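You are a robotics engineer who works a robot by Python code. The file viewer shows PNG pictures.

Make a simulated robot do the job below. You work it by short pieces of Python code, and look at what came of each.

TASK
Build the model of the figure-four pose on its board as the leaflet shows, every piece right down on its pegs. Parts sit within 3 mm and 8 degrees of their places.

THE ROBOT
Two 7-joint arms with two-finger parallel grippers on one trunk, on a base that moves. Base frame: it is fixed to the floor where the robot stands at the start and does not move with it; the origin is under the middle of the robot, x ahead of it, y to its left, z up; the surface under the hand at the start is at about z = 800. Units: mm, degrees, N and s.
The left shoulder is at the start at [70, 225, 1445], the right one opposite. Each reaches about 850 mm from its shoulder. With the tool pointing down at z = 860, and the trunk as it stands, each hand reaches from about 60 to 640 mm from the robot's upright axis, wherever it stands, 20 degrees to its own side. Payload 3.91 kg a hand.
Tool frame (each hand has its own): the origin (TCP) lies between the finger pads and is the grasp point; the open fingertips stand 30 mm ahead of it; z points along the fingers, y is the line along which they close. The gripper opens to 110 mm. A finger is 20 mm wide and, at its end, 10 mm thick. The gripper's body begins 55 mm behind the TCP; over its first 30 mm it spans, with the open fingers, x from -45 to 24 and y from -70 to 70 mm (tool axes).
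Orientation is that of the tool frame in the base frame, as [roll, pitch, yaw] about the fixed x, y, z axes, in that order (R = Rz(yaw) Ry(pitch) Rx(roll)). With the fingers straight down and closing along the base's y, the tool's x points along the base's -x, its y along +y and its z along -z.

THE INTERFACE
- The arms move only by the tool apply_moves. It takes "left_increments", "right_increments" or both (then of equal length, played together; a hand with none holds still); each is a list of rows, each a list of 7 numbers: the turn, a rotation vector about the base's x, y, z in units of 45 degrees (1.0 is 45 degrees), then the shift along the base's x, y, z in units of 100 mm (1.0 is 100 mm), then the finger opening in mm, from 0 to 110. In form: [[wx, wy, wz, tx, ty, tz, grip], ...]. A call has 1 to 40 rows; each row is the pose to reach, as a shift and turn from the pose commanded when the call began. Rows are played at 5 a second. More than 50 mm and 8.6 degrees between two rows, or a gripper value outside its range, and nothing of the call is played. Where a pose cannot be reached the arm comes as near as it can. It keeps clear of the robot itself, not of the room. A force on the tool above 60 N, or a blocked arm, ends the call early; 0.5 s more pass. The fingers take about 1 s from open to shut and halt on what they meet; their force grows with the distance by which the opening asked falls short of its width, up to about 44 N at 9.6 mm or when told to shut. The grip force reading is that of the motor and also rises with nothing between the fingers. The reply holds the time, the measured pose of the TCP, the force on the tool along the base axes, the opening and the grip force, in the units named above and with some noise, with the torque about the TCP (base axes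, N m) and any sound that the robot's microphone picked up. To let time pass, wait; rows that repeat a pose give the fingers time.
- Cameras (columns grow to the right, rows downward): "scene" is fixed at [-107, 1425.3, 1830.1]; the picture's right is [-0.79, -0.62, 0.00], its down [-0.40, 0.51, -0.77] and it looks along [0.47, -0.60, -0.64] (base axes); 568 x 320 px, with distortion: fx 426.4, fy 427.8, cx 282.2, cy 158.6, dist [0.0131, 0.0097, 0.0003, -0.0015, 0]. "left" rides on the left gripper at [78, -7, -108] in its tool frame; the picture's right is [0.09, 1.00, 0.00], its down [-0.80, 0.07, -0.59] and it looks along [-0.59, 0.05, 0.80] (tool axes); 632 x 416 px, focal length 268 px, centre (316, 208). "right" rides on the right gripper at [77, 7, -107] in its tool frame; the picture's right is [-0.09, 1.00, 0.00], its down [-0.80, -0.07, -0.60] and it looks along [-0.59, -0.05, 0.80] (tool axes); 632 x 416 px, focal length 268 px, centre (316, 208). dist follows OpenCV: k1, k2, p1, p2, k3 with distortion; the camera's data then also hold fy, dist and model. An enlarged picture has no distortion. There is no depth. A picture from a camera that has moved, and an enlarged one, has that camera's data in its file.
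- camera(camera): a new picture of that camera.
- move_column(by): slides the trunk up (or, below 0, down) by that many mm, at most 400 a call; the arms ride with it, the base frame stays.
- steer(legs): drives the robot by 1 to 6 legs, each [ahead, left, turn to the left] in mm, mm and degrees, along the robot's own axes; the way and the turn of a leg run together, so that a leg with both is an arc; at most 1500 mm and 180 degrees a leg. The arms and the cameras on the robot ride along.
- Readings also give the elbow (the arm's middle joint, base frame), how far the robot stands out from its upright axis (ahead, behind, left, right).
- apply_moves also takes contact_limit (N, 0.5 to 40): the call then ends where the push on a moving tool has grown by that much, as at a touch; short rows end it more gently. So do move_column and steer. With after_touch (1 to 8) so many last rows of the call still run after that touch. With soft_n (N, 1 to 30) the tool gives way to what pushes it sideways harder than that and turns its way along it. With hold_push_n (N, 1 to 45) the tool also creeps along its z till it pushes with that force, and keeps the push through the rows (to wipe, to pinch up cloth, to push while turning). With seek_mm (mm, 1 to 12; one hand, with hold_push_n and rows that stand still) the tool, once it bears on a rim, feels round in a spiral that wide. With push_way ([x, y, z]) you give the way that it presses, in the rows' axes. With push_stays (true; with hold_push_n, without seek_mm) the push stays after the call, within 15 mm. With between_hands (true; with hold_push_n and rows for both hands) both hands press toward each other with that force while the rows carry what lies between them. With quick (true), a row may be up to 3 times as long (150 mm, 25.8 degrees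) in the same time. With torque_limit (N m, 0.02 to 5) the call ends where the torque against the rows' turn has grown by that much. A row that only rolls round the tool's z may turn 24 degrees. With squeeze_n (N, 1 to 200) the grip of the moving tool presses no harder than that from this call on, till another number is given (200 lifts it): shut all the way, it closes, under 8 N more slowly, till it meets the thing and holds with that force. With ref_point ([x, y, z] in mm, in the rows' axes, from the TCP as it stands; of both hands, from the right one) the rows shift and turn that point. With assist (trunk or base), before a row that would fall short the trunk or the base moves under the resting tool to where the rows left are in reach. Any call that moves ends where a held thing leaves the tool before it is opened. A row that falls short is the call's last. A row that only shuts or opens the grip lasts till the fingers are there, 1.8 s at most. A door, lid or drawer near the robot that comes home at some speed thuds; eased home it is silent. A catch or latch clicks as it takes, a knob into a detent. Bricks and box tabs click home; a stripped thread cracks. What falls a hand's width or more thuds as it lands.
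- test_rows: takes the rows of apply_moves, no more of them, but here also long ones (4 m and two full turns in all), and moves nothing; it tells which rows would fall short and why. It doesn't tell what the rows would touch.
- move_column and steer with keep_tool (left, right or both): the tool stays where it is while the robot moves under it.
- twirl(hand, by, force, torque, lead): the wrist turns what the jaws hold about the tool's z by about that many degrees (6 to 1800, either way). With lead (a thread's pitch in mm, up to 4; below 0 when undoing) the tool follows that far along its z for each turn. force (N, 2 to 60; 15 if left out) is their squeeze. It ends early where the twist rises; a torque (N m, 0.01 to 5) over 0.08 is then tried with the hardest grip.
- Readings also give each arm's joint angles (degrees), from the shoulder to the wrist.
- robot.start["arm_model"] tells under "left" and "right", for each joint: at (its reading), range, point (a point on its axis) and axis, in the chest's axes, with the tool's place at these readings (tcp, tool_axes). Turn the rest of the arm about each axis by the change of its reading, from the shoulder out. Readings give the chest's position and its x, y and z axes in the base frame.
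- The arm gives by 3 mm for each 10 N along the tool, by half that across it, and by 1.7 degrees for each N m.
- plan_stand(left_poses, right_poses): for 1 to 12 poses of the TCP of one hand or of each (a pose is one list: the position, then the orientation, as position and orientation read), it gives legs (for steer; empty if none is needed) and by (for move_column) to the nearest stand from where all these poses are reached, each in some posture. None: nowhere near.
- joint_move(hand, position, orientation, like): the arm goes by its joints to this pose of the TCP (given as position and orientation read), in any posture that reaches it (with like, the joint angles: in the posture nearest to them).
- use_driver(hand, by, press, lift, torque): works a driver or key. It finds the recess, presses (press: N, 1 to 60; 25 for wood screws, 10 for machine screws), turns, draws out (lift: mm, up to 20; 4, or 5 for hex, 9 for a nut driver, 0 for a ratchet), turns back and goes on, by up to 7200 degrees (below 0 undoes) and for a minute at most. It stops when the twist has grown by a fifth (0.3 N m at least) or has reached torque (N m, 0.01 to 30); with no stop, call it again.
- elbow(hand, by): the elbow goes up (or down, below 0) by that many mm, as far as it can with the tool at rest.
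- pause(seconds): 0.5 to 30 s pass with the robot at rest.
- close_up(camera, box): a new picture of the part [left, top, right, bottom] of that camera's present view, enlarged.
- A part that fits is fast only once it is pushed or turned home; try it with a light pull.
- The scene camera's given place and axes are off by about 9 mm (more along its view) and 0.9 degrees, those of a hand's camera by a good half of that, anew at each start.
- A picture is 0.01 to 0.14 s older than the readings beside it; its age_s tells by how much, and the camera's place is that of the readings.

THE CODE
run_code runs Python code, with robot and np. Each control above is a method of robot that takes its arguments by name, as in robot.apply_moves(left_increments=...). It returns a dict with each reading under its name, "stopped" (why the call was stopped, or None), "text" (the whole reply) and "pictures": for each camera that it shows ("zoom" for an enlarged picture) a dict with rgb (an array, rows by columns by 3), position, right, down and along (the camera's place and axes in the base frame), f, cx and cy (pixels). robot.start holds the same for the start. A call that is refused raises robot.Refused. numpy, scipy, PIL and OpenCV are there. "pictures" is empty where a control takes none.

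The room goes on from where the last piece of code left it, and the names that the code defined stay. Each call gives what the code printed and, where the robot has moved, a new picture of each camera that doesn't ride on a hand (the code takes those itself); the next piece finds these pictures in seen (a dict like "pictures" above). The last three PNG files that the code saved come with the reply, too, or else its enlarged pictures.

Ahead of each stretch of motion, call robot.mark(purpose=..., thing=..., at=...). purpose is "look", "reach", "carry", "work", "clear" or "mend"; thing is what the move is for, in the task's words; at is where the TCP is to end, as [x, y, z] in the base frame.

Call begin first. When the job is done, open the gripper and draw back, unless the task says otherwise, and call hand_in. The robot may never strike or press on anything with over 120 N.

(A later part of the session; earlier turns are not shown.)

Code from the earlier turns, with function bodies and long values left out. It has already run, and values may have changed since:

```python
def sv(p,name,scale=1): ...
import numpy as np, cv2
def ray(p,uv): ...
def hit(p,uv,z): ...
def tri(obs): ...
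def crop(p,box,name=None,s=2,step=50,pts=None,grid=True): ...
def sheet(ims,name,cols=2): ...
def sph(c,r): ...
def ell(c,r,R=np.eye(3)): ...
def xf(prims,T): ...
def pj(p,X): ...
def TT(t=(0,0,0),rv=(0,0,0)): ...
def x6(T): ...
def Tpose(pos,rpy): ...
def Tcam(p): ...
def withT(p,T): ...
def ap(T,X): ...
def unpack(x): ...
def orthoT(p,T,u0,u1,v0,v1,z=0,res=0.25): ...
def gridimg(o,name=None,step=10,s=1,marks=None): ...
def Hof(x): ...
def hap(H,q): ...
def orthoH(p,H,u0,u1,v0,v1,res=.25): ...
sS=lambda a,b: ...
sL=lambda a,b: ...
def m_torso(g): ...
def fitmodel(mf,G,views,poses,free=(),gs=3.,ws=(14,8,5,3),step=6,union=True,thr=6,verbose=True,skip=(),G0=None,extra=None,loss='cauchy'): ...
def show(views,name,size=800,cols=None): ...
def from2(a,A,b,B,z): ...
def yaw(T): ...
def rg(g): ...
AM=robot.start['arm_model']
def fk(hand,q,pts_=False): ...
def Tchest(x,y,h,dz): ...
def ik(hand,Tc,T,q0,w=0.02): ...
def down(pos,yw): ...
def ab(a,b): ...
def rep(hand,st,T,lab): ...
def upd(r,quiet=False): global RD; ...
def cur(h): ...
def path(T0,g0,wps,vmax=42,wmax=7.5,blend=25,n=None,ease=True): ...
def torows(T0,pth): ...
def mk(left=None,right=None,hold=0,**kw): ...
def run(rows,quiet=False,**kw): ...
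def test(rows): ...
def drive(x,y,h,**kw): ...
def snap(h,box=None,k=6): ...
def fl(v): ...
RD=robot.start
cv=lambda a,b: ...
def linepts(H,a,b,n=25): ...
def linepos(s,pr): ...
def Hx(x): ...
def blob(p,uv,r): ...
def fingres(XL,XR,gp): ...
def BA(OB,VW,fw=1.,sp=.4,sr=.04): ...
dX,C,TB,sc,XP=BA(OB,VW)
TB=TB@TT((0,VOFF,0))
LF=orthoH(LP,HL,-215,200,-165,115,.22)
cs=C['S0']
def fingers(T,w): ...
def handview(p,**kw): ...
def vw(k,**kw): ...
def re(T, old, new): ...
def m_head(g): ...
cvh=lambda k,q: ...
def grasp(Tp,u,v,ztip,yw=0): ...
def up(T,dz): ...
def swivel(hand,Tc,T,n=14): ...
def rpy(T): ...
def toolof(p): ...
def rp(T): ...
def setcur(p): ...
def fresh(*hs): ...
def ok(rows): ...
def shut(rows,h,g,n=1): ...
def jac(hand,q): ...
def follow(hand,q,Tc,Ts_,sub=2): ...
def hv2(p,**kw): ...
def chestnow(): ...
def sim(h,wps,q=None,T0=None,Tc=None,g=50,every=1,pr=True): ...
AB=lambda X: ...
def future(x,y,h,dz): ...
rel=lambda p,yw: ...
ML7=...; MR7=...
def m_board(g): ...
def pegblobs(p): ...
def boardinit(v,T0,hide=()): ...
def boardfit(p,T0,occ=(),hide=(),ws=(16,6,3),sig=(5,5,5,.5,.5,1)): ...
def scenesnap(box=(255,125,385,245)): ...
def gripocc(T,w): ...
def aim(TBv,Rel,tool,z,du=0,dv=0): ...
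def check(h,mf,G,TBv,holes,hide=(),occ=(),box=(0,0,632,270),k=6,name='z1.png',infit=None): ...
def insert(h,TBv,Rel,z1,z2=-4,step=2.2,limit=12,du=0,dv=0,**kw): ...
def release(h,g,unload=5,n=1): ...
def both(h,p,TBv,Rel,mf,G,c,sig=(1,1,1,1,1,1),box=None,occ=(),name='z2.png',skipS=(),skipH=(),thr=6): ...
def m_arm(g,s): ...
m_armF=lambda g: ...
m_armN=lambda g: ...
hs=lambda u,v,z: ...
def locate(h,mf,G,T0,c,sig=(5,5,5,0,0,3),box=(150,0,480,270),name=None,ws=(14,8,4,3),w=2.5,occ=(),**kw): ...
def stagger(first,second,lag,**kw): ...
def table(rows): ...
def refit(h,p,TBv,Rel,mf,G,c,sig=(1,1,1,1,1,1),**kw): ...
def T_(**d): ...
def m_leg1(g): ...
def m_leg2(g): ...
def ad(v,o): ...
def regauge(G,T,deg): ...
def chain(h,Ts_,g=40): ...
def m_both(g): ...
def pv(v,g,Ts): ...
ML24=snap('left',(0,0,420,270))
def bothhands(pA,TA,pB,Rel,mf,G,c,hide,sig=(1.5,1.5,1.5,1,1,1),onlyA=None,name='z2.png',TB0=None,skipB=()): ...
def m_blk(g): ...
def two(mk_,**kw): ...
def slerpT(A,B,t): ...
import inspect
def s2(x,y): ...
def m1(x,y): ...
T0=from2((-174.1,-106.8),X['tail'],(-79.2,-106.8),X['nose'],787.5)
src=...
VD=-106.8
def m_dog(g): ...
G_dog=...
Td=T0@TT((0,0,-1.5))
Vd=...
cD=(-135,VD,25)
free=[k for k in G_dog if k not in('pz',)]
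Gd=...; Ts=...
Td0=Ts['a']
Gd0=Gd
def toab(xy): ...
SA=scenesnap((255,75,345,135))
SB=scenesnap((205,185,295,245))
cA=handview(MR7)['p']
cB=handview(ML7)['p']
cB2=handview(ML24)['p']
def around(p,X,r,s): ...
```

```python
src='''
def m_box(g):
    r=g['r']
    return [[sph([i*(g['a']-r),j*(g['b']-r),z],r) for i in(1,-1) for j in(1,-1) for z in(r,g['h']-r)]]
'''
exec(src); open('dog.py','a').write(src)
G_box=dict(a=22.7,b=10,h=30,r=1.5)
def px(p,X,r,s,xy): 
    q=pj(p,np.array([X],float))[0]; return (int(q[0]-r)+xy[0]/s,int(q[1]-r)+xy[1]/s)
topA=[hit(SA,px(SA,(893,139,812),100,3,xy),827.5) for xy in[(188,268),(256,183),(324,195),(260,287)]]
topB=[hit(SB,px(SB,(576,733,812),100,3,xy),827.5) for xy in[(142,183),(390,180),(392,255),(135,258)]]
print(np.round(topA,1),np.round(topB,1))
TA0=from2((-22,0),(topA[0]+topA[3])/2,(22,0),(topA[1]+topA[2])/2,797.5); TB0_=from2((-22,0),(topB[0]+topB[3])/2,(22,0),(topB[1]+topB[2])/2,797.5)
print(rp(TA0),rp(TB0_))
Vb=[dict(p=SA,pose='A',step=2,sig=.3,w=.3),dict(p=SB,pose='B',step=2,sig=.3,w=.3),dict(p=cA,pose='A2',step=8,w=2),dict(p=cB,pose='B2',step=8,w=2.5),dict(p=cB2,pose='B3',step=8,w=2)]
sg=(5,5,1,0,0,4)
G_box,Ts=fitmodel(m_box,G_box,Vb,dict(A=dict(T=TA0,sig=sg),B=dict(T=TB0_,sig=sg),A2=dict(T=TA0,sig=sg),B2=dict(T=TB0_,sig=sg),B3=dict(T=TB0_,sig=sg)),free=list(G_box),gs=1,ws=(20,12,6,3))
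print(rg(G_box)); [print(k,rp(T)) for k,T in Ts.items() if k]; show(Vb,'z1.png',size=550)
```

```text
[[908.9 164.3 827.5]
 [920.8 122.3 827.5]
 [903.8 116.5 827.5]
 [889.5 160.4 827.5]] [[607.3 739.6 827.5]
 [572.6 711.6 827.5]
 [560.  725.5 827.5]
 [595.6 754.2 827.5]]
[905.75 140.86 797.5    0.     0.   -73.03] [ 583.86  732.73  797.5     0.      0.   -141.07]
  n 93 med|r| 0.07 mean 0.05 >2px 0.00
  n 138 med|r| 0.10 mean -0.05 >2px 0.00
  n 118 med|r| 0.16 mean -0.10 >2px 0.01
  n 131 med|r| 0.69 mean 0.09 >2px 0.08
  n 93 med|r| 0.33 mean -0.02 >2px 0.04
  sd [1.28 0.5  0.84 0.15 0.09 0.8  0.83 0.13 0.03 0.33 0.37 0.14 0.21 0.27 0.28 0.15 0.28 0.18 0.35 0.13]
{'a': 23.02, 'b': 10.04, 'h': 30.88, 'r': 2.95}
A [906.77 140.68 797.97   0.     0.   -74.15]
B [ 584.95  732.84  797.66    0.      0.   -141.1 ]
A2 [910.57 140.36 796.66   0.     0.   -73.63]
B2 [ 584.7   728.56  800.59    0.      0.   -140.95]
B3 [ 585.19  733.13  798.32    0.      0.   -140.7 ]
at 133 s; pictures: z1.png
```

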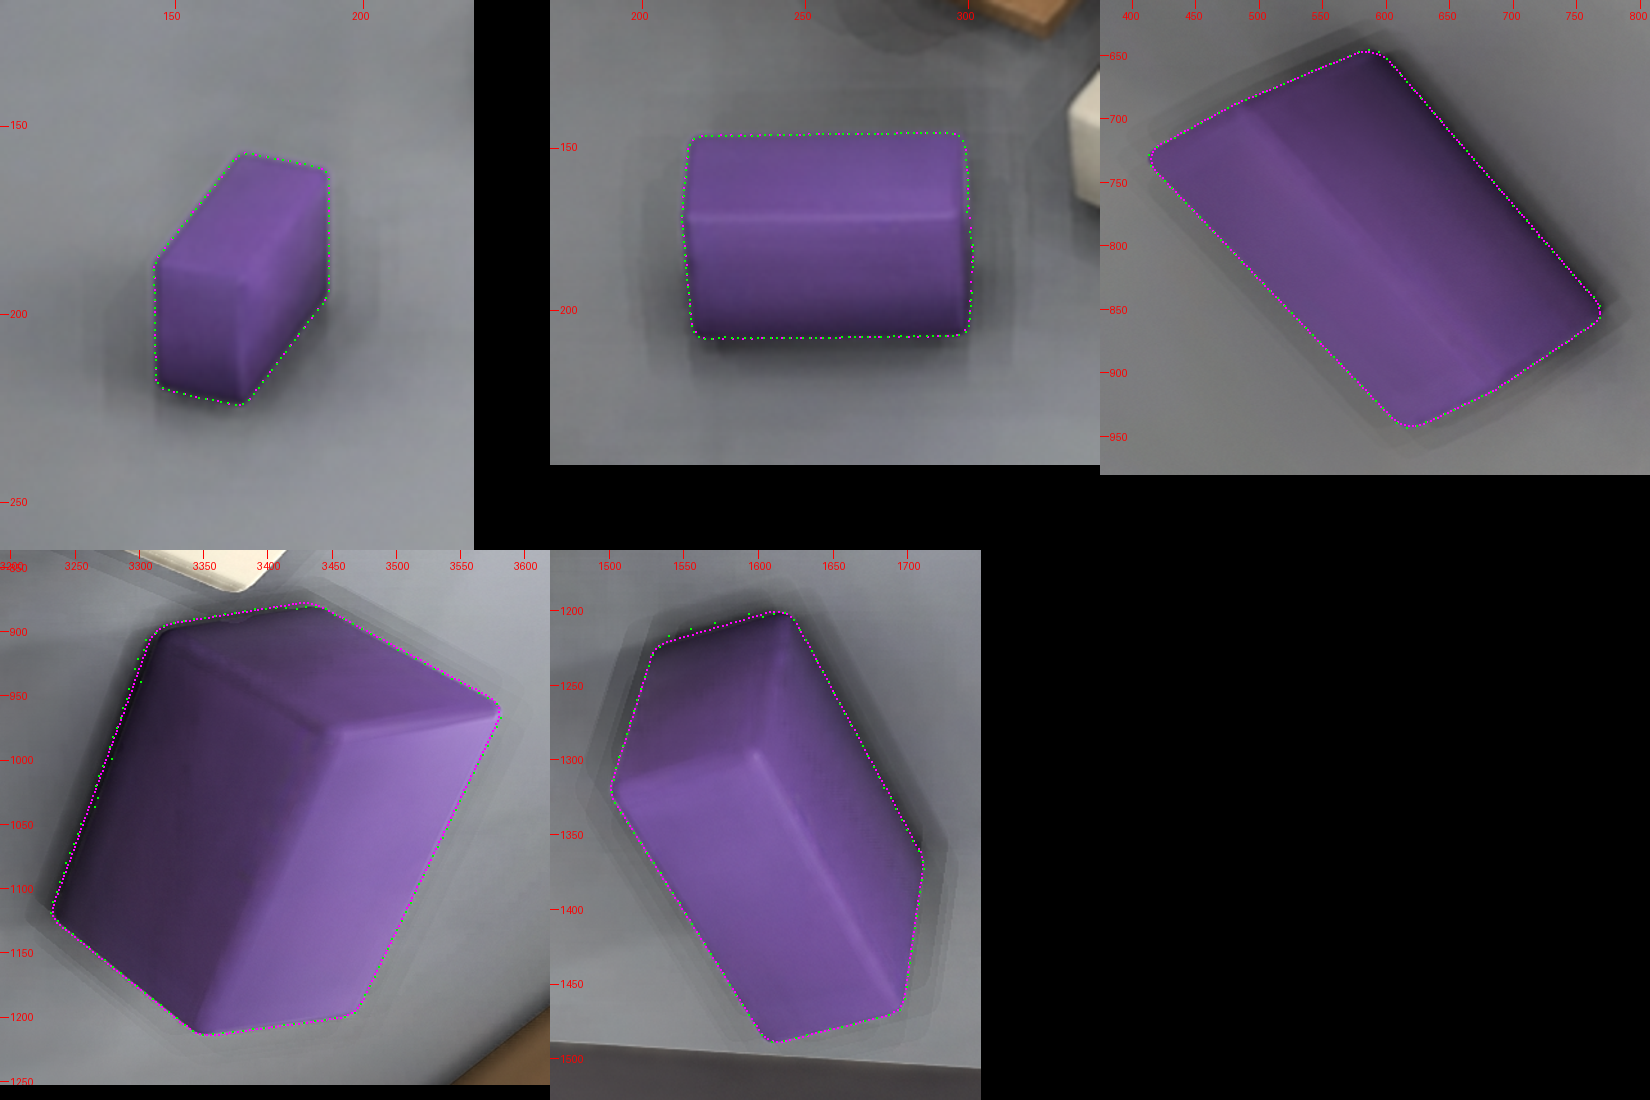

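```python
TA_=Ts['A2'].copy(); TA_[:3,3]=(908.5,140.5,797.5); TBk=Ts['B3'].copy(); TBk[:3,3]=(585,733,798)
k=MR7['rgb'].shape[1]/1600
for q in [(0,310),(200,520),(380,690)]: print('back edge',toab(hit(cA,np.array(q)*k,797.5)))
print('A',toab(TA_[:3,3]),'B',toab(TBk[:3,3]),'dog',toab(ap(Td0,cD)),'dogplace',toab(ap(TB,cD)),'bk1',toab(ap(TB,(94.9,-127.9,0))),'bk2',toab(ap(TB,(19.8,-127.9,0))))
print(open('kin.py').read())
print(RD['text'])
SW=scenesnap((170,20,440,200)); sv(SW,'z1.png')
```

```text
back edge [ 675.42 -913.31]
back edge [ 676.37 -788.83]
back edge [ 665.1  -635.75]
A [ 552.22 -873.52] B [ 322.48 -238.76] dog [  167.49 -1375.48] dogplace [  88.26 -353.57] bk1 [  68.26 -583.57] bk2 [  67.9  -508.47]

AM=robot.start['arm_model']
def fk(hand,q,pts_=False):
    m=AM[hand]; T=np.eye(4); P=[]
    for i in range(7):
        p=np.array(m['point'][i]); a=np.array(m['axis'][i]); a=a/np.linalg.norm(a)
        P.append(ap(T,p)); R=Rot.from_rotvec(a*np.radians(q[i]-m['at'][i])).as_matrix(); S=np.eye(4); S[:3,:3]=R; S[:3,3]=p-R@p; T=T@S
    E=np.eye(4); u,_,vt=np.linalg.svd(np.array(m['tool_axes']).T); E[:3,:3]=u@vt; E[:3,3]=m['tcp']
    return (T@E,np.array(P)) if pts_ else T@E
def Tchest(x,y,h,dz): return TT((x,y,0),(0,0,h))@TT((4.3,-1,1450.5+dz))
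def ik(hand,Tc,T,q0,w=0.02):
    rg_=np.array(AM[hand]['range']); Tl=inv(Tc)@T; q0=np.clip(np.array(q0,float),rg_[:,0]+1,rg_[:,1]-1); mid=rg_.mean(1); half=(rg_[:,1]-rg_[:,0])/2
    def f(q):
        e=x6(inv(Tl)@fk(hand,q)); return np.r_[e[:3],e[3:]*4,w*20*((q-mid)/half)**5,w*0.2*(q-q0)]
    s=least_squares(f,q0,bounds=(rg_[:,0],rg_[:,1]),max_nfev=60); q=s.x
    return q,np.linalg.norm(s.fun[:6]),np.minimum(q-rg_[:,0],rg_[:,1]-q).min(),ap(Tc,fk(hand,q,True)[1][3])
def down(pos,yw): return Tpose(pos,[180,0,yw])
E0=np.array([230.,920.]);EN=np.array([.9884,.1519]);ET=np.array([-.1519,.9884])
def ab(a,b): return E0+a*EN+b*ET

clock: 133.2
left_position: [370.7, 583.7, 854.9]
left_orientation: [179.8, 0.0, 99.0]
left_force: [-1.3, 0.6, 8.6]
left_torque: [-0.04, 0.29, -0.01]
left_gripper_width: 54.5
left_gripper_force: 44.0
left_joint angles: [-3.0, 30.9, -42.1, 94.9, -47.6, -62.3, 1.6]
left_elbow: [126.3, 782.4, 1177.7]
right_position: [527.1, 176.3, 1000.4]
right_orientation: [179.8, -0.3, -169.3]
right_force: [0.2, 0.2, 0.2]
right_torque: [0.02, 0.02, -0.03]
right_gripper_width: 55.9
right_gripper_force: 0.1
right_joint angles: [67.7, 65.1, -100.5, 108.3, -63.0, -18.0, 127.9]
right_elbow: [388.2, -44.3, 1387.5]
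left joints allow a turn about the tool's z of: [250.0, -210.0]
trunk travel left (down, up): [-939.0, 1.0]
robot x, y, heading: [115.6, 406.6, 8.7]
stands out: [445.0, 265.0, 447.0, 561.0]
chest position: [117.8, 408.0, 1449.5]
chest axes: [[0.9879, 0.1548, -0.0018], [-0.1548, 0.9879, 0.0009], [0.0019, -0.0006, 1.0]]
at 133 s; pictures: z1.png
```

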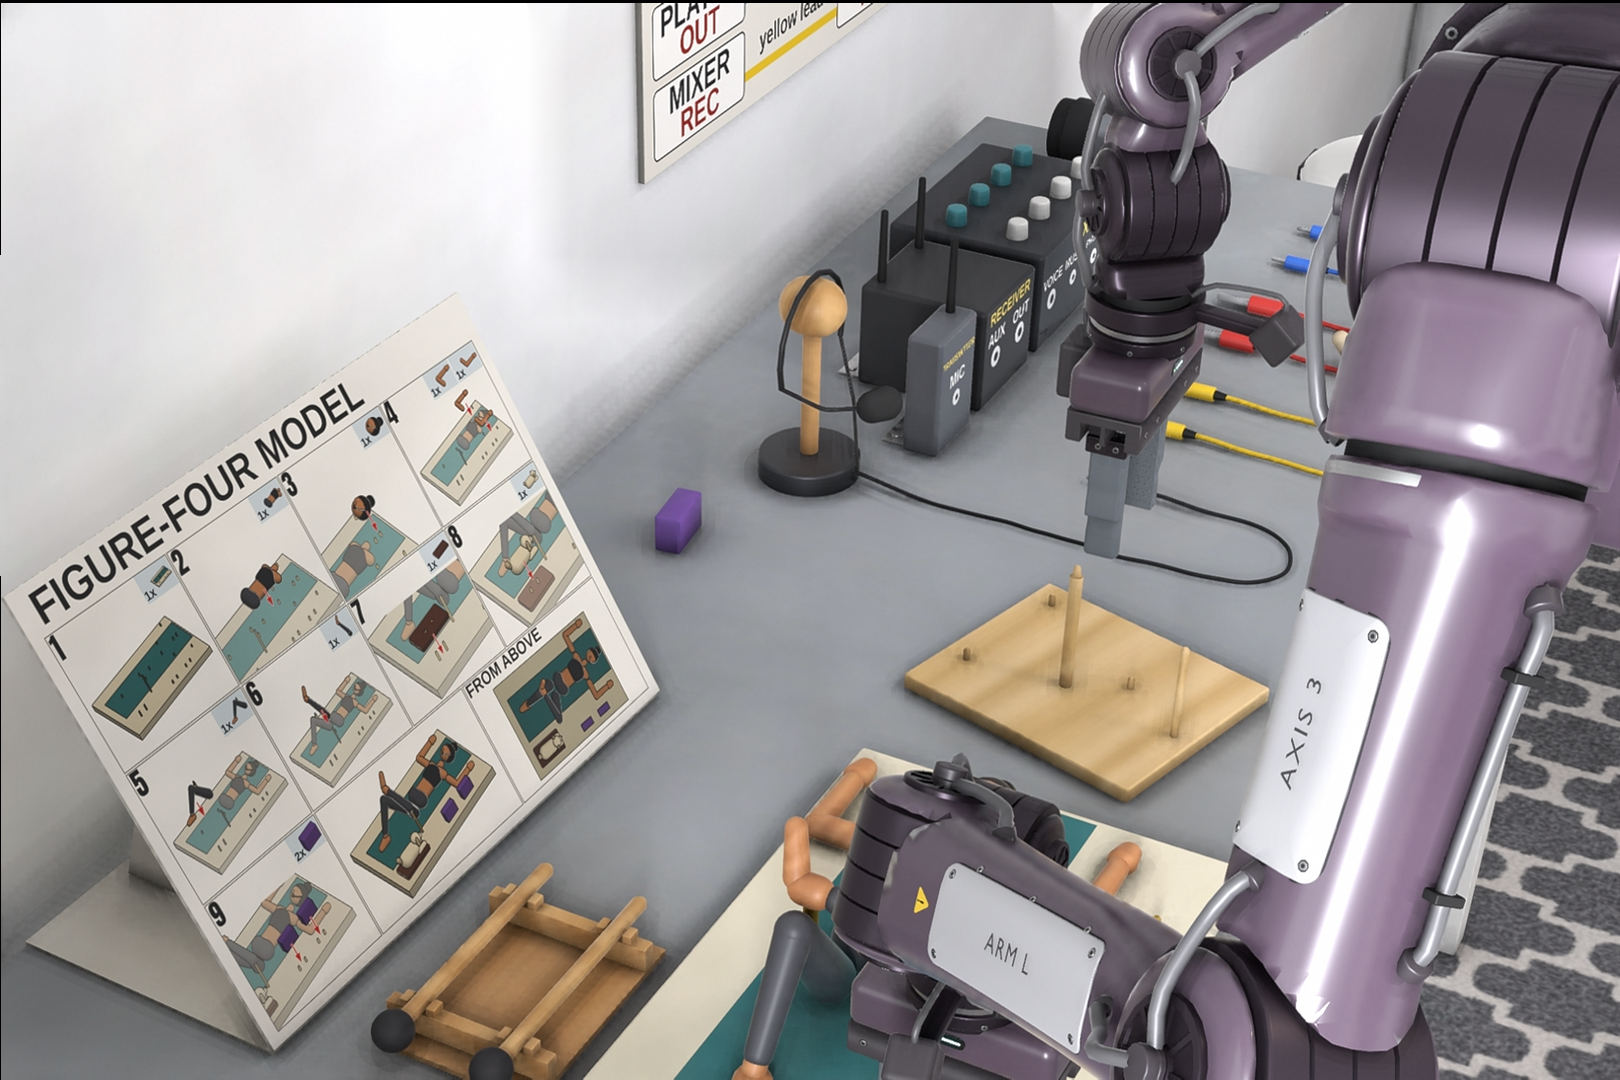

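```python
GD=grasp(Td0,-139,VD,17,0); GD=down(GD[:3,3],yaw(GD)); print(rp(GD))
GA=grasp(TA_,0,0,8,180); print(rp(GA))
GB=grasp(TBk,0,0,8,180); print(rp(GB))
PD=grasp(TB,-139,VD,17,0); P1=grasp(TB,94.9,-127.9,8,180); P2=grasp(TB,19.8,-127.9,8,180)
qL=RD['left_joint angles']; qR=RD['right_joint angles']
print(AM['left']['range'],AM['right']['range'])
for a,b,h,dz in [(-70,-1000,8.7,0),(-70,-1000,8.7,-60),(-70,-1000,8.7,-120),(-70,-1060,8.7,-60),(-110,-1000,-6,0),(-130,-1000,-12,0),(-110,-1050,-12,0),(-90,-1050,0,0)]:
    Tc=Tchest(*ab(a,b),h,dz); o=[]
    for hd,T,q in(('left',GA,qL),('right',GD,qR),('right',GD,[20,20,0,100,0,-60,0])):
        q_,e,m,el=ik(hd,Tc,T,q); o.append(f'{hd} e{e:.1f} m{m:.0f} {np.round(q_).astype(int)}')
    print((a,b,h,dz),*o)
```

```text
[ 608.88 -413.46  834.37  180.      0.   -146.87]
[908.5  140.5  835.5  180.     0.   106.37]
[585.  733.  836.  180.    0.   39.3]
[[-66.0, 170.0], [-23.0, 147.0], [-147.0, 147.0], [2.0, 144.0], [-84.0, 84.0], [-115.0, 115.0], [-172.0, 172.0]] [[-66.0, 170.0], [-23.0, 147.0], [-147.0, 147.0], [2.0, 144.0], [-84.0, 84.0], [-115.0, 115.0], [-172.0, 172.0]]
(-70, -1000, 8.7, 0) left e33.1 m5 [ 48  -7  -6   7   0 -51 -73] right e0.0 m40 [  40   68 -107   94  -26  -20   82] right e0.0 m31 [-28   8  25  92 -41 -63  -6]
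(-70, -1000, 8.7, -60) left e4.2 m5 [ 53  -8  -6   7   0 -60 -73] right e0.0 m38 [  45   78 -106  106  -33  -22   83] right e0.0 m20 [-25  -3  38 103 -55 -75  -6]
(-70, -1000, 8.7, -120) left e0.0 m23 [ 48   0 -16  28 -39 -71 -34] right e0.0 m28 [  51   87 -103  116  -42  -23   85] right e0.0 m3 [-23 -20  39 118  -9 -88 -59]
(-70, -1060, 8.7, -60) left e0.0 m9 [ 51  -2  -5  11  -5 -62 -73] right e0.0 m34 [  46   71 -106  110  -36  -29   91] right e0.0 m22 [-32  -1  24 109 -44 -74  -2]
(-110, -1000, -6, 0) left e21.4 m5 [ 48   5   5   7   0 -52 -75] right e0.0 m40 [  52   48 -107   80  -41  -17   79] right e0.0 m33 [-10  10   7  82 -33 -70 -13]
(-130, -1000, -12, 0) left e20.5 m5 [ 47  11  10   7   0 -52 -76] right e0.0 m39 [  55   37 -107   71  -45  -14   78] right e0.0 m32 [ -1   9  -2  74 -29 -71 -15]
(-110, -1050, -12, 0) left e5.4 m5 [ 45  14  14   7   0 -53 -82] right e0.0 m39 [  53   37 -107   78  -45  -21   83] right e0.0 m32 [ -7   9  -8  82 -25 -72 -12]
(-90, -1050, 0, 0) left e19.9 m5 [ 48   4   4   7   0 -52 -79] right e0.0 m40 [  47   53 -107   90  -37  -24   86] right e0.0 m32 [-21   9   7  91 -31 -68  -7]
at 133 s; pictures: none, as the robot has not moved
```

```python
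for a,b,h,dz in [(-70,-1050,8.7,-120),(-80,-1050,8.7,-140),(-90,-1050,3,-130),(-100,-1050,0,-140)]:
    Tc=Tchest(*ab(a,b),h,dz); o=[]
    for hd,T,q in(('left',GA,qL),('right',GD,qR),('right',up(GD,170),qR)):
        q_,e,m,el=ik(hd,Tc,T,q); o.append(f'{hd} e{e:.1f} m{m:.0f} {np.round(q_).astype(int)} {np.round(el).astype(int)}')
    print((a,b,h,dz),*o,sep='\n   ')
for a,b,h,dz in [(-280,-400,8.7,-130),(-240,-380,8.7,-130),(-240,-380,8.7,0),(-300,-430,8.7,-130)]:
    Tc=Tchest(*ab(a,b),h,dz); o=[]
    for nm,hd,T,q in(('PD','right',PD,qR),('PD','right',PD,[20,20,0,100,0,-60,0]),('P1','left',P1,qL),('P2','left',P2,qL),('GB','left',GB,qL)):
        q_,e,m,el=ik(hd,Tc,T,q); o.append(f'{nm} {hd} e{e:.1f} m{m:.0f} {np.round(q_).astype(int)} {np.round(el).astype(int)}')
    print((a,b,h,dz),*o,sep='\n   ')
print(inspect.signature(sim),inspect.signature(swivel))
```

```text
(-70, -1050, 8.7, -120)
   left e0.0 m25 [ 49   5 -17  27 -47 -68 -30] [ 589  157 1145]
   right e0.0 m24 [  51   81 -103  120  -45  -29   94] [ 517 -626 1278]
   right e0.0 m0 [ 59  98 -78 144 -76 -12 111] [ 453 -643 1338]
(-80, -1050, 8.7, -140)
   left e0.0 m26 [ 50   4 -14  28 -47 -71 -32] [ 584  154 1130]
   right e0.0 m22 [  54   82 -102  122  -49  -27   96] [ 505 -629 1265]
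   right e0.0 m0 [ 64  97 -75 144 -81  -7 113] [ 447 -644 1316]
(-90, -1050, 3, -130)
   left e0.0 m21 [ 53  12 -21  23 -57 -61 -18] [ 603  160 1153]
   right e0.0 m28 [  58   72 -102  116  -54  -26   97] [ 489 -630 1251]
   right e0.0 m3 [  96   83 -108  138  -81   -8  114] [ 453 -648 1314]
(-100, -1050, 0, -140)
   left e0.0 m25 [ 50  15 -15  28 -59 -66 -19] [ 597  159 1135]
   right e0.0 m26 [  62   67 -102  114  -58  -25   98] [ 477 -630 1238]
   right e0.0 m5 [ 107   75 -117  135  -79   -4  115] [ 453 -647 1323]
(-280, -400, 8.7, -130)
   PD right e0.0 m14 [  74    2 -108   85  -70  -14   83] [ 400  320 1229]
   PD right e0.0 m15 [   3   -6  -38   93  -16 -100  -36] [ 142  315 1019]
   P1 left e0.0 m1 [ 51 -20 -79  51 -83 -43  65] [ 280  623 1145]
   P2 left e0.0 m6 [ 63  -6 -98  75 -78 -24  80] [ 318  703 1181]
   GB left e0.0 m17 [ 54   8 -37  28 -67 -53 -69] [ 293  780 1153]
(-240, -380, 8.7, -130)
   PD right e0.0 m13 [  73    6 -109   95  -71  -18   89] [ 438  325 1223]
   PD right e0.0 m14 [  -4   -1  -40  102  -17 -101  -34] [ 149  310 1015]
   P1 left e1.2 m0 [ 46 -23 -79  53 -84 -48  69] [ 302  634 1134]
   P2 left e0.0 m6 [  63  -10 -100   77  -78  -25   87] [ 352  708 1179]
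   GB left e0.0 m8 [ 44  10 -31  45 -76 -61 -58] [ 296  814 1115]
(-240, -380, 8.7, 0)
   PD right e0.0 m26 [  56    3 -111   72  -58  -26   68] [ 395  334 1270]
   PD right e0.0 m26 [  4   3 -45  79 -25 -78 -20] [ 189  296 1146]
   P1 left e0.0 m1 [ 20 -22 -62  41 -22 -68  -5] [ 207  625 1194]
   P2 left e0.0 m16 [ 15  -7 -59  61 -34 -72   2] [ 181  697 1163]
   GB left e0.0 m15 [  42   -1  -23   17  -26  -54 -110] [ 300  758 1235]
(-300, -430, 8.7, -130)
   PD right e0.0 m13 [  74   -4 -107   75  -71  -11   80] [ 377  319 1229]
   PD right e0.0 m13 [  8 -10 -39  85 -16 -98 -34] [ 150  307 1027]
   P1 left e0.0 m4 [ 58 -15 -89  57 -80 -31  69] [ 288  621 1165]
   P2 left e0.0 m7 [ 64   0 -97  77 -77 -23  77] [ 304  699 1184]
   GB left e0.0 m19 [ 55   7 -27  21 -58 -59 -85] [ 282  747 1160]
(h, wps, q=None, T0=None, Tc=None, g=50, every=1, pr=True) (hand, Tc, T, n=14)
at 133 s; pictures: none, as the robot has not moved
```

```python
res=[]
for a in (-150,-190,-230):
  for b in (-440,-480,-520):
    for dz in (0,-50):
        Tc=Tchest(*ab(a,b),8.7,dz); o=[];ms=[]
        for nm,hd,T,q in(('PD','right',PD,qR),('PDu','right',up(PD,120),qR),('P1','left',P1,qL),('P1u','left',up(P1,110),qL),('GB','left',GB,qL)):
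            q_,e,m,el=ik(hd,Tc,T,q); o.append(f'{nm} e{e:.0f} m{m:.0f}'); ms.append(m-e*5)
        print((a,b,dz),round(min(ms)),*o)
```

```text
(-150, -440, 0) 13 PD e0 m17 PDu e0 m13 P1 e0 m19 P1u e0 m18 GB e0 m27
(-150, -440, -50) 5 PD e0 m16 PDu e0 m12 P1 e0 m19 P1u e0 m5 GB e0 m17
(-150, -480, 0) 7 PD e0 m11 PDu e0 m7 P1 e0 m26 P1u e0 m19 GB e0 m27
(-150, -480, -50) 6 PD e0 m10 PDu e0 m6 P1 e0 m25 P1u e0 m7 GB e0 m18
(-150, -520, 0) 1 PD e0 m5 PDu e0 m1 P1 e0 m32 P1u e0 m19 GB e0 m27
(-150, -520, -50) 0 PD e0 m4 PDu e0 m0 P1 e0 m30 P1u e0 m8 GB e0 m18
(-190, -440, 0) 5 PD e0 m17 PDu e0 m14 P1 e0 m16 P1u e0 m5 GB e0 m29
(-190, -440, -50) 5 PD e0 m17 PDu e0 m14 P1 e0 m17 P1u e0 m5 GB e0 m19
(-190, -480, 0) 6 PD e0 m10 PDu e0 m9 P1 e0 m23 P1u e0 m6 GB e0 m29
(-190, -480, -50) 7 PD e0 m10 PDu e0 m8 P1 e0 m22 P1u e0 m7 GB e0 m19
(-190, -520, 0) 2 PD e0 m3 PDu e0 m2 P1 e0 m29 P1u e0 m7 GB e0 m29
(-190, -520, -50) 1 PD e0 m4 PDu e0 m1 P1 e0 m14 P1u e0 m8 GB e0 m19
(-230, -440, 0) 5 PD e0 m15 PDu e0 m11 P1 e0 m14 P1u e0 m5 GB e0 m18
(-230, -440, -50) 6 PD e0 m16 PDu e0 m13 P1 e0 m14 P1u e0 m6 GB e0 m23
(-230, -480, 0) 6 PD e0 m8 PDu e0 m9 P1 e0 m21 P1u e0 m6 GB e0 m18
(-230, -480, -50) 7 PD e0 m9 PDu e0 m9 P1 e0 m19 P1u e0 m7 GB e0 m23
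(-230, -520, 0) 2 PD e0 m2 PDu e0 m3 P1 e0 m27 P1u e0 m7 GB e0 m17
(-230, -520, -50) 2 PD e0 m3 PDu e0 m2 P1 e0 m15 P1u e0 m8 GB e0 m23
at 133 s; pictures: none, as the robot has not moved
```

```python
fresh()
ST1=(*ab(-75,-1050),8.7); FU=future(*ST1,-130)
Ltr=FU@down((*ab(410,-873),905),106.4); Rtr=FU@up(GD,65)
print(rp(Ltr),toab(Ltr[:3,3]),rp(Rtr),toab(Rtr[:3,3]))
T0=cur('left')
wl=[(up(T0,60),72),(up(T0,125),66),(Ltr,46)]
chain('left',[w[0] for w in wl]+[FU@up(GA,55),FU@GA,FU@up(GA,40),Ltr])
chain('right',[Rtr,FU@GD,FU@up(GD,50)])
sim('right',[(Rtr,56),(FU@GD,56)],every=3)
sim('left',wl+[(FU@up(GA,55),46),(FU@GA,46)],every=3)
```

```text
[ 568.09  655.22 1034.    180.      0.    106.4 ] [ 293.95 -313.07] [ 409.12  122.36 1028.37  180.      0.   -146.87] [  55.88 -815.6 ]
7 every row is in reach
3 every row is in reach
    1 [  68   67 -101  111  -63  -19  126] el [ 380  -53 1389]
    4 [  67   86 -105  128  -60  -24  105] el [ 300  -95 1421]
    7 [  60   81 -110  121  -46  -27   95] el [ 314  -89 1405]
    1 [ -4  31 -41  96 -50 -63   3] el [ 125  779 1180]
    4 [  -8   14  -17  105 -101  -79   30] el [ 115  701 1152]
    7 [  12   13  -21   99 -131  -67   65] el [ 217  713 1162]
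    10 [  29   11  -16   78 -128  -68   56] el [ 298  713 1195]
    13 [  43    4   -3   48 -101  -85   18] el [ 360  693 1239]
    16 [ 52   5 -16  28 -55 -71 -23] el [ 389  697 1276]
    18 [ 53   4 -18  23 -48 -67 -29] el [ 392  692 1279]
at 133 s; pictures: scene
```

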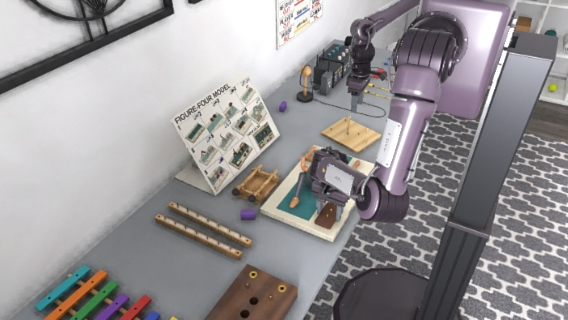

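```python
robot.mark(purpose='clear',thing='blanket',at=fl(Ltr[:3,3]))
release('left',72,unload=3)
fresh(); T0=cur('left')
rows=mk(left=[(up(T0,60),72),(up(T0,125),66),(Ltr,46)],right=[(Rtr,60)])
if ok(rows): run(rows)
S36=scenesnap((255,150,385,250)); sv(S36,'z1.png',1.6)
```

```text
12 rows: every row is in reach
t 137.9 stopped: None | base [115.6, 406.6, 8.7] trunk [-939.0, 1.0]
  left [567.9, 656.8, 1033.0] [-179.7, 0.3, 106.4] F [0.4, 0.6, 0.5] M [0.05, 0.0, -0.04] w 45.8 0.0 q [  10   -9    7   94  -37 -106  -52] el [ 226  611 1155]
  right [409.0, 123.9, 1027.1] [180.0, 0.1, -146.6] F [0.1, -0.3, -0.7] M [0.0, -0.02, -0.01] w 59.6 0.0 q [  63   89 -104  130  -57  -25   99] el [ 285  -97 1433]
  >> ["left joints allow a turn about the tool's z of: [10.0, -20.0]", "right joints allow a turn about the tool's z of: [70.0, -270.0]"]
at 138 s; pictures: scene, z1.png
```

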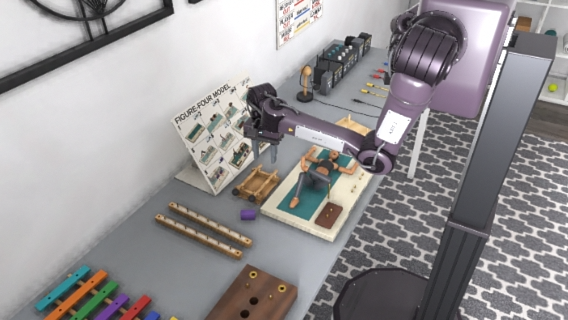

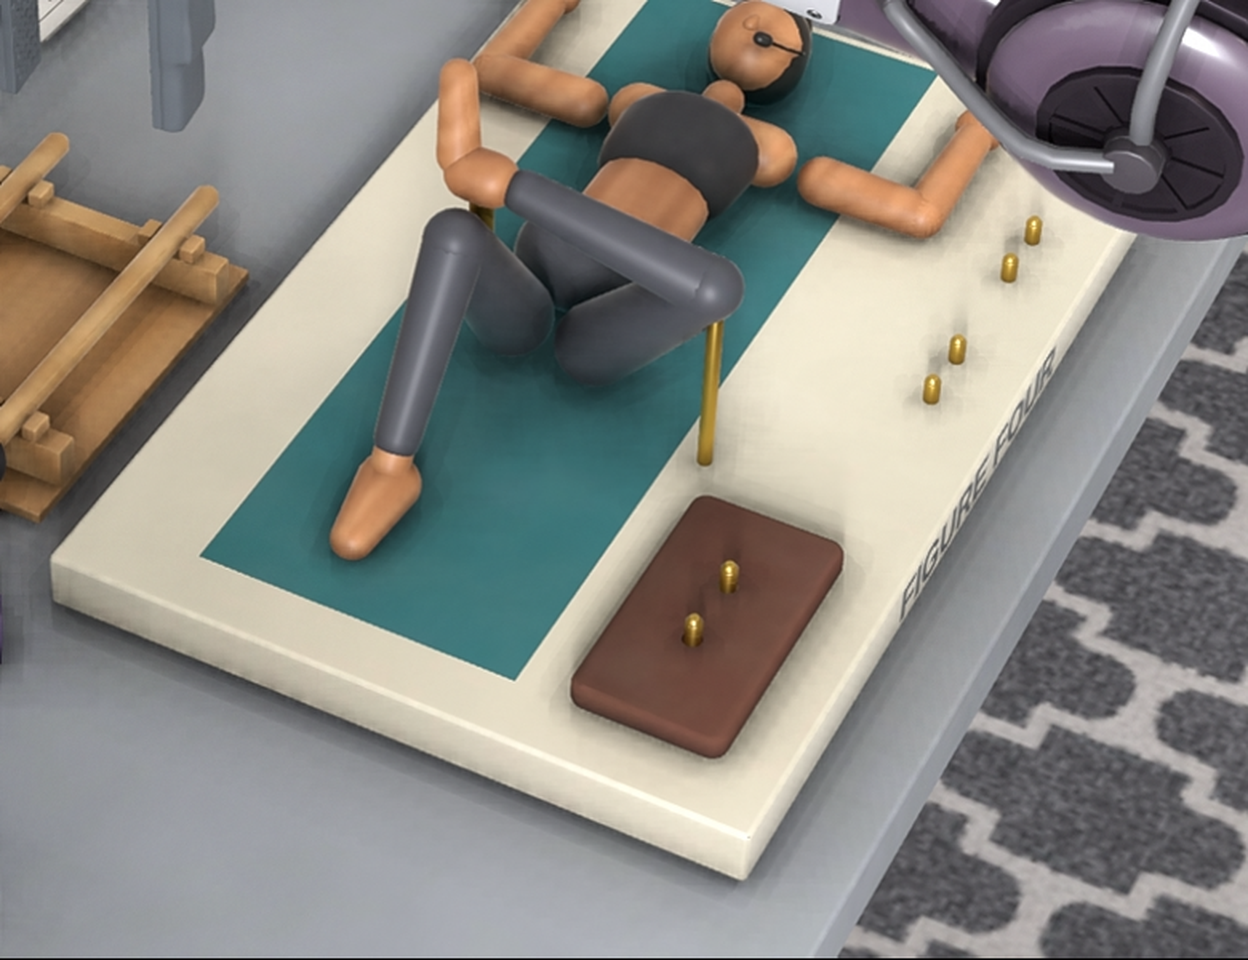

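```python
robot.mark(purpose='reach',thing='dog',at=fl(GD[:3,3]))
drive(*ST1)
MR37=snap('right',(0,0,632,280)); ML37=snap('left',(0,0,632,280))
sv(MR37,'z1.png',.4); sv(ML37,'z2.png',.4)
```

```text
leg [116.41904304962354, -559.8639984823635, 0.0]
t 143.1 stopped: None | base [319.3, -134.2, 9.1] trunk [-940.0, 0.0]
  left [771.2, 117.7, 1032.6] [-179.8, 0.2, 106.5] F [0.0, -0.4, 0.4] M [0.0, 0.02, 0.04] w 45.8 0.0 q [   9   -6    3   95  -26 -105  -59] el [ 420   81 1154]
  right [615.6, -417.1, 1027.0] [179.9, 0.1, -146.6] F [-0.2, 0.7, -0.7] M [0.02, 0.0, 0.01] w 59.6 0.1 q [  63   89 -104  130  -57  -25   99] el [ 485 -633 1433]
at 143 s; pictures: scene, z1.png, z2.png
```

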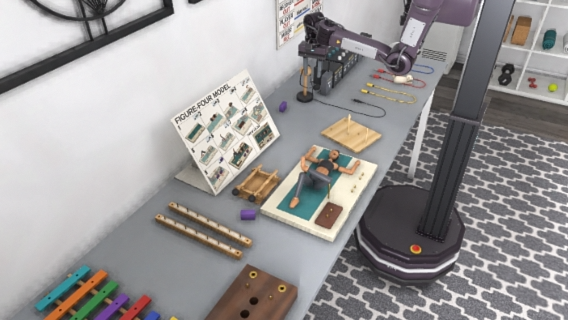

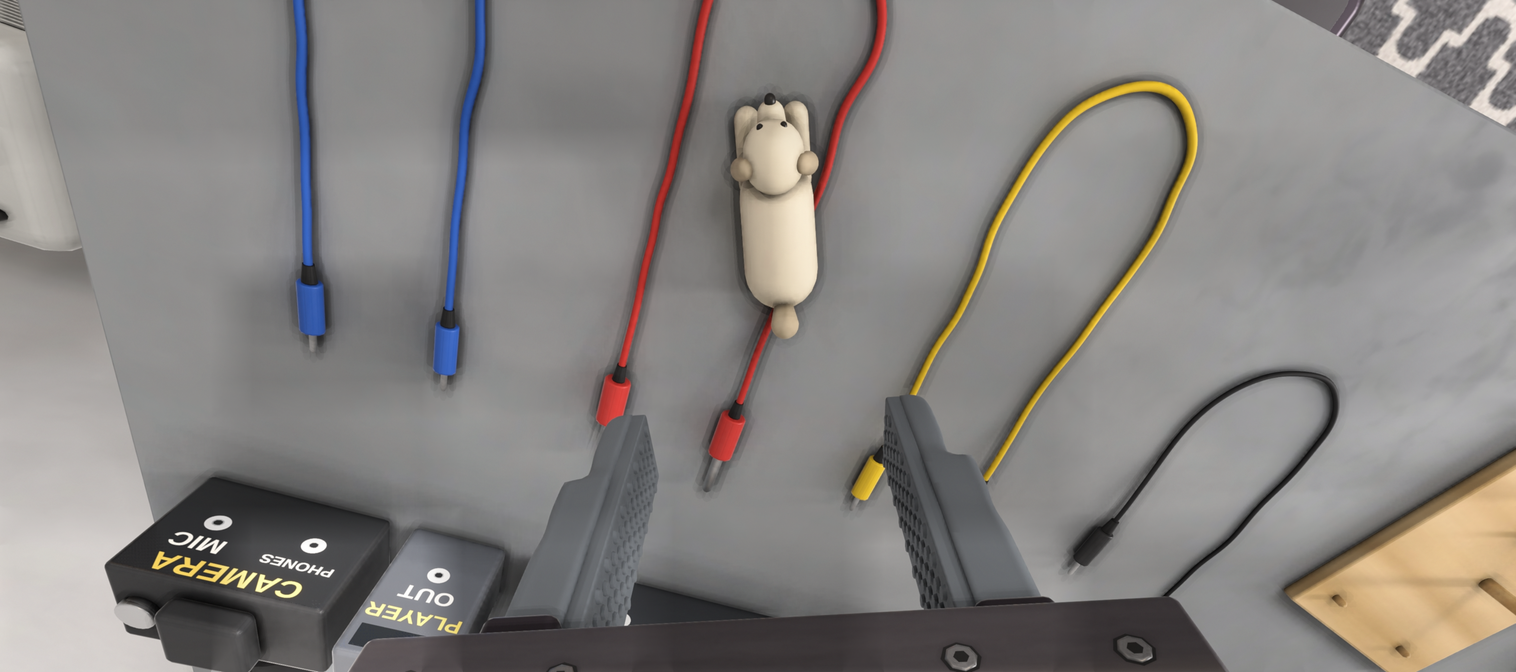

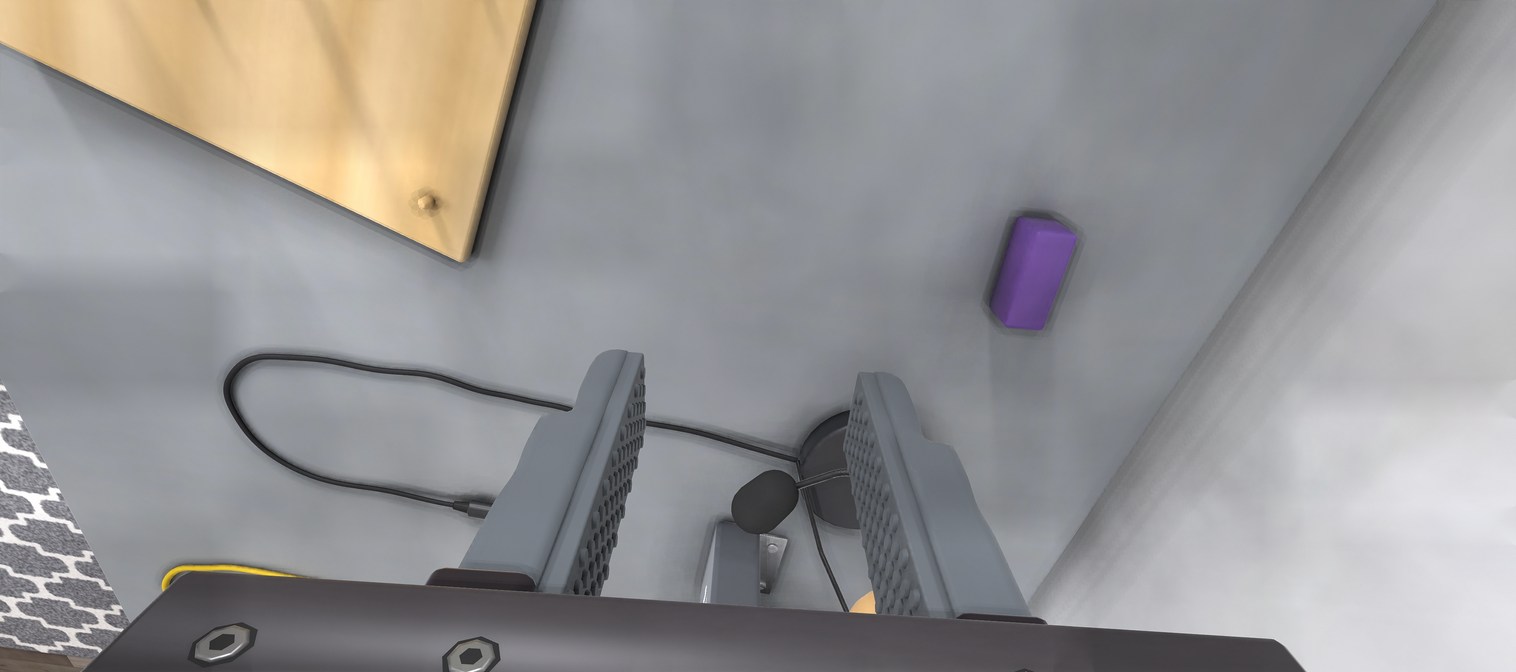

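```python
c37=handview(ML37)['p']
for nm,a,b in [('foam',(880,405),(765/.4,500/.4))]:
    X,e=tri([(SW,a),(c37,b)]); print(nm,X,e,toab(X))
print('base',toab(hit(SW,(808,457),813)))
# band, ball: assume above base
for nm,q in [('ball',(812,305)),('band',(782,388))]:
    d=ray(SW,q); print(nm,[ (z,toab(hit(SW,q,z)).round()) for z in (880,910,940,960)])
v=handview(ML37,pose='a',step=8,w=2); _,T_=fitmodel(m_box,G_box,[v],dict(a=dict(T=TA_,sig=(6,6,1,0,0,3))),ws=(20,10,4,3)); TA37=T_['a']; print(rp(TA37))
v2=handview(MR37,pose='a',step=8,w=2); _,T_=fitmodel(m_dog,Gd0,[v2],dict(a=dict(T=Td0,sig=(6,6,1,4,2,3),c=cD)),ws=(20,10,4,3)); Td37=T_['a']; print(rp(Td37),ap(Td37,(-135,VD,10)))
show([v,v2],'z1.png',size=700)
```

```text
foam [821.92   6.75 880.  ] [1.0289848295559993, 1.0289848295559838] [ 446.33 -992.57]
base [  509.03 -1003.63]
ball [(880, array([  564., -1113.])), (910, array([  537., -1060.])), (940, array([  511., -1006.])), (960, array([ 493., -971.]))]
band [(880, array([ 522., -981.])), (910, array([ 496., -932.])), (940, array([ 471., -883.])), (960, array([ 454., -850.]))]
  n 99 med|r| 0.27 mean 0.05 >2px 0.00
  sd [0.1  0.15 0.34 0.13]
[910.23 138.41 798.95   0.     0.   -74.05]
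  n 127 med|r| 2.20 mean -1.17 >2px 0.53
  sd [0.09 0.05 0.39 0.27 0.35 0.07]
[ 553.78 -575.91  785.3     0.04    0.48 -146.51] [ 607.37 -412.39  796.37]
at 143 s; pictures: z1.png
```

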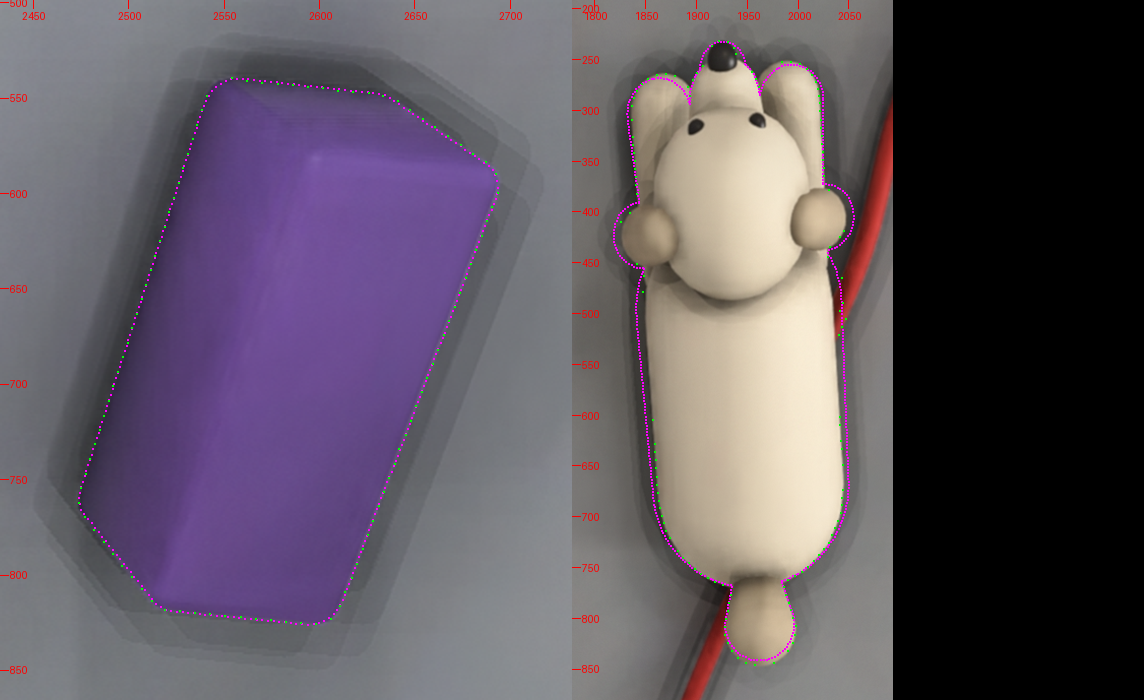

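```python
upd(robot.move_column(by=-130))
fresh()
MR38=snap('right',(150,0,480,280)); ML38=snap('left',(200,0,632,280))
G_dog=dict(Gd0); G_dog.update(b1b=18.3,b2b=17.5,e2v=15.3,e2r=4.8,nr=2.7,nu=-79.5,b1z=26,b2z=25.5,hz=39.5,hc=13,tz=43,t2z=33,sz=33.5,nz=35.5,e1z=44,e2z=32)
VD38=[dict(p=LF,pose=None,step=6,sig=1.5,w=.5,bias=0,thr=1.5),dict(p=cs,pose='s',step=2,sig=.3,w=.3),dict(p=C['MR1'],pose='a',step=6,w=1.),dict(p=C['MR0'],pose='b',step=6,w=1.),handview(MR37,pose='c',step=6,w=1.2),handview(MR38,pose='d',step=10,w=2.5,sig=1.5)]
Tf=TT(ap(Td37,(-135,VD,10)),(0,0,-146.5))@TT((135,-VD,-10))
sg=(4,4,2,.3,.3,2)
free=[k for k in G_dog if k not in('pz',)]
def ex(g,Ts): return [(g['pz']-g['pr']-10)/.1]
Gd1,Ts=fitmodel(m_dog,G_dog,VD38,{k:dict(T=Tf,sig=sg,c=cD) for k in 'sabcd'},free=list(G_dog),gs=2,ws=(16,10,6,4,3),extra=ex)
print(rg(Gd1)); [print(k,ap(T,(-135,VD,10)),rp(T)[3:]) for k,T in Ts.items() if k]
show(VD38,'z1.png',size=650,cols=3)
```

```text
t 145.2 stopped: None | base [319.3, -134.1, 9.1] trunk [-810.0, 130.0]
  left [770.8, 119.3, 902.7] [-179.8, 0.2, 106.5] F [0.8, 0.2, 0.4] M [0.01, -0.04, 0.02] w 45.8 0.0 q [   9   -6    3   95  -26 -105  -59] el [ 421   83 1025]
  right [612.7, -414.3, 898.7] [180.0, 0.1, -146.6] F [-1.1, -0.4, 0.8] M [-0.03, 0.02, -0.01] w 59.6 0.0 q [  66   89 -107  130  -57  -25   99] el [ 488 -632 1301]
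  n 70 med|r| 0.47 mean -0.30 >2px 0.00
  n 127 med|r| 0.21 mean -0.12 >2px 0.02
  n 221 med|r| 0.19 mean 0.06 >2px 0.00
  n 222 med|r| 0.21 mean 0.03 >2px 0.00
  n 239 med|r| 0.15 mean 0.07 >2px 0.00
  n 216 med|r| 0.19 mean -0.07 >2px 0.01
  sd [0.49 2.27 1.17 0.28 0.17 0.32 0.09 0.49 0.47 0.2  0.18 0.22 0.09 0.49 0.46 0.2  0.18 0.21 0.14 0.02 0.48 0.11 0.19 0.03 0.15 0.02 0.34 0.12 0.18 0.03]
{'b1u': -152.73, 'b1z': 24.61, 'b1a': 18.97, 'b1b': 18.28, 'b1c': 18.21, 'b2u': -120.1, 'b2z': 25.58, 'b2a': 18.25, 'b2b': 17.32, 'b2c': 16.15, 'hu': -100.3, 'hz': 40.55, 'ha': 14.45, 'hb': 12.89, 'hc': 11.58, 'tu': -174.26, 'tz': 43.29, 'tr': 6.83, 't2u': -169.54, 't2z': 33.8, 't2r': 5.04, 'su': -84.85, 'sz': 33.86, 'sr': 5.89, 'sr2': 7.19, 'nu': -78.93, 'nz': 35.79, 'nr': 2.39, 'pu': -87.92, 'pv': 10.87, 'pz': 15.99, 'pr': 5.99, 'p2u': -119.19, 'p2v': 11.39, 'e1u': -102.73, 'e1v': 12.08, 'e1z': 44.4, 'e1r': 3.97, 'e2u': -104.76, 'e2v': 14.85, 'e2z': 32.66, 'e2r': 4.94}
s [ 605.21 -413.98  795.76] [  -0.05   -0.21 -147.04]
a [ 603.57 -411.47  798.43] [  -0.08    0.24 -146.34]
b [ 604.66 -411.03  797.12] [  -0.09    0.14 -146.39]
c [ 606.98 -412.66  799.65] [   0.06    0.07 -146.52]
d [ 607.01 -414.32  797.84] [   0.13    0.06 -146.42]
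at 145 s; pictures: scene, z1.png
```

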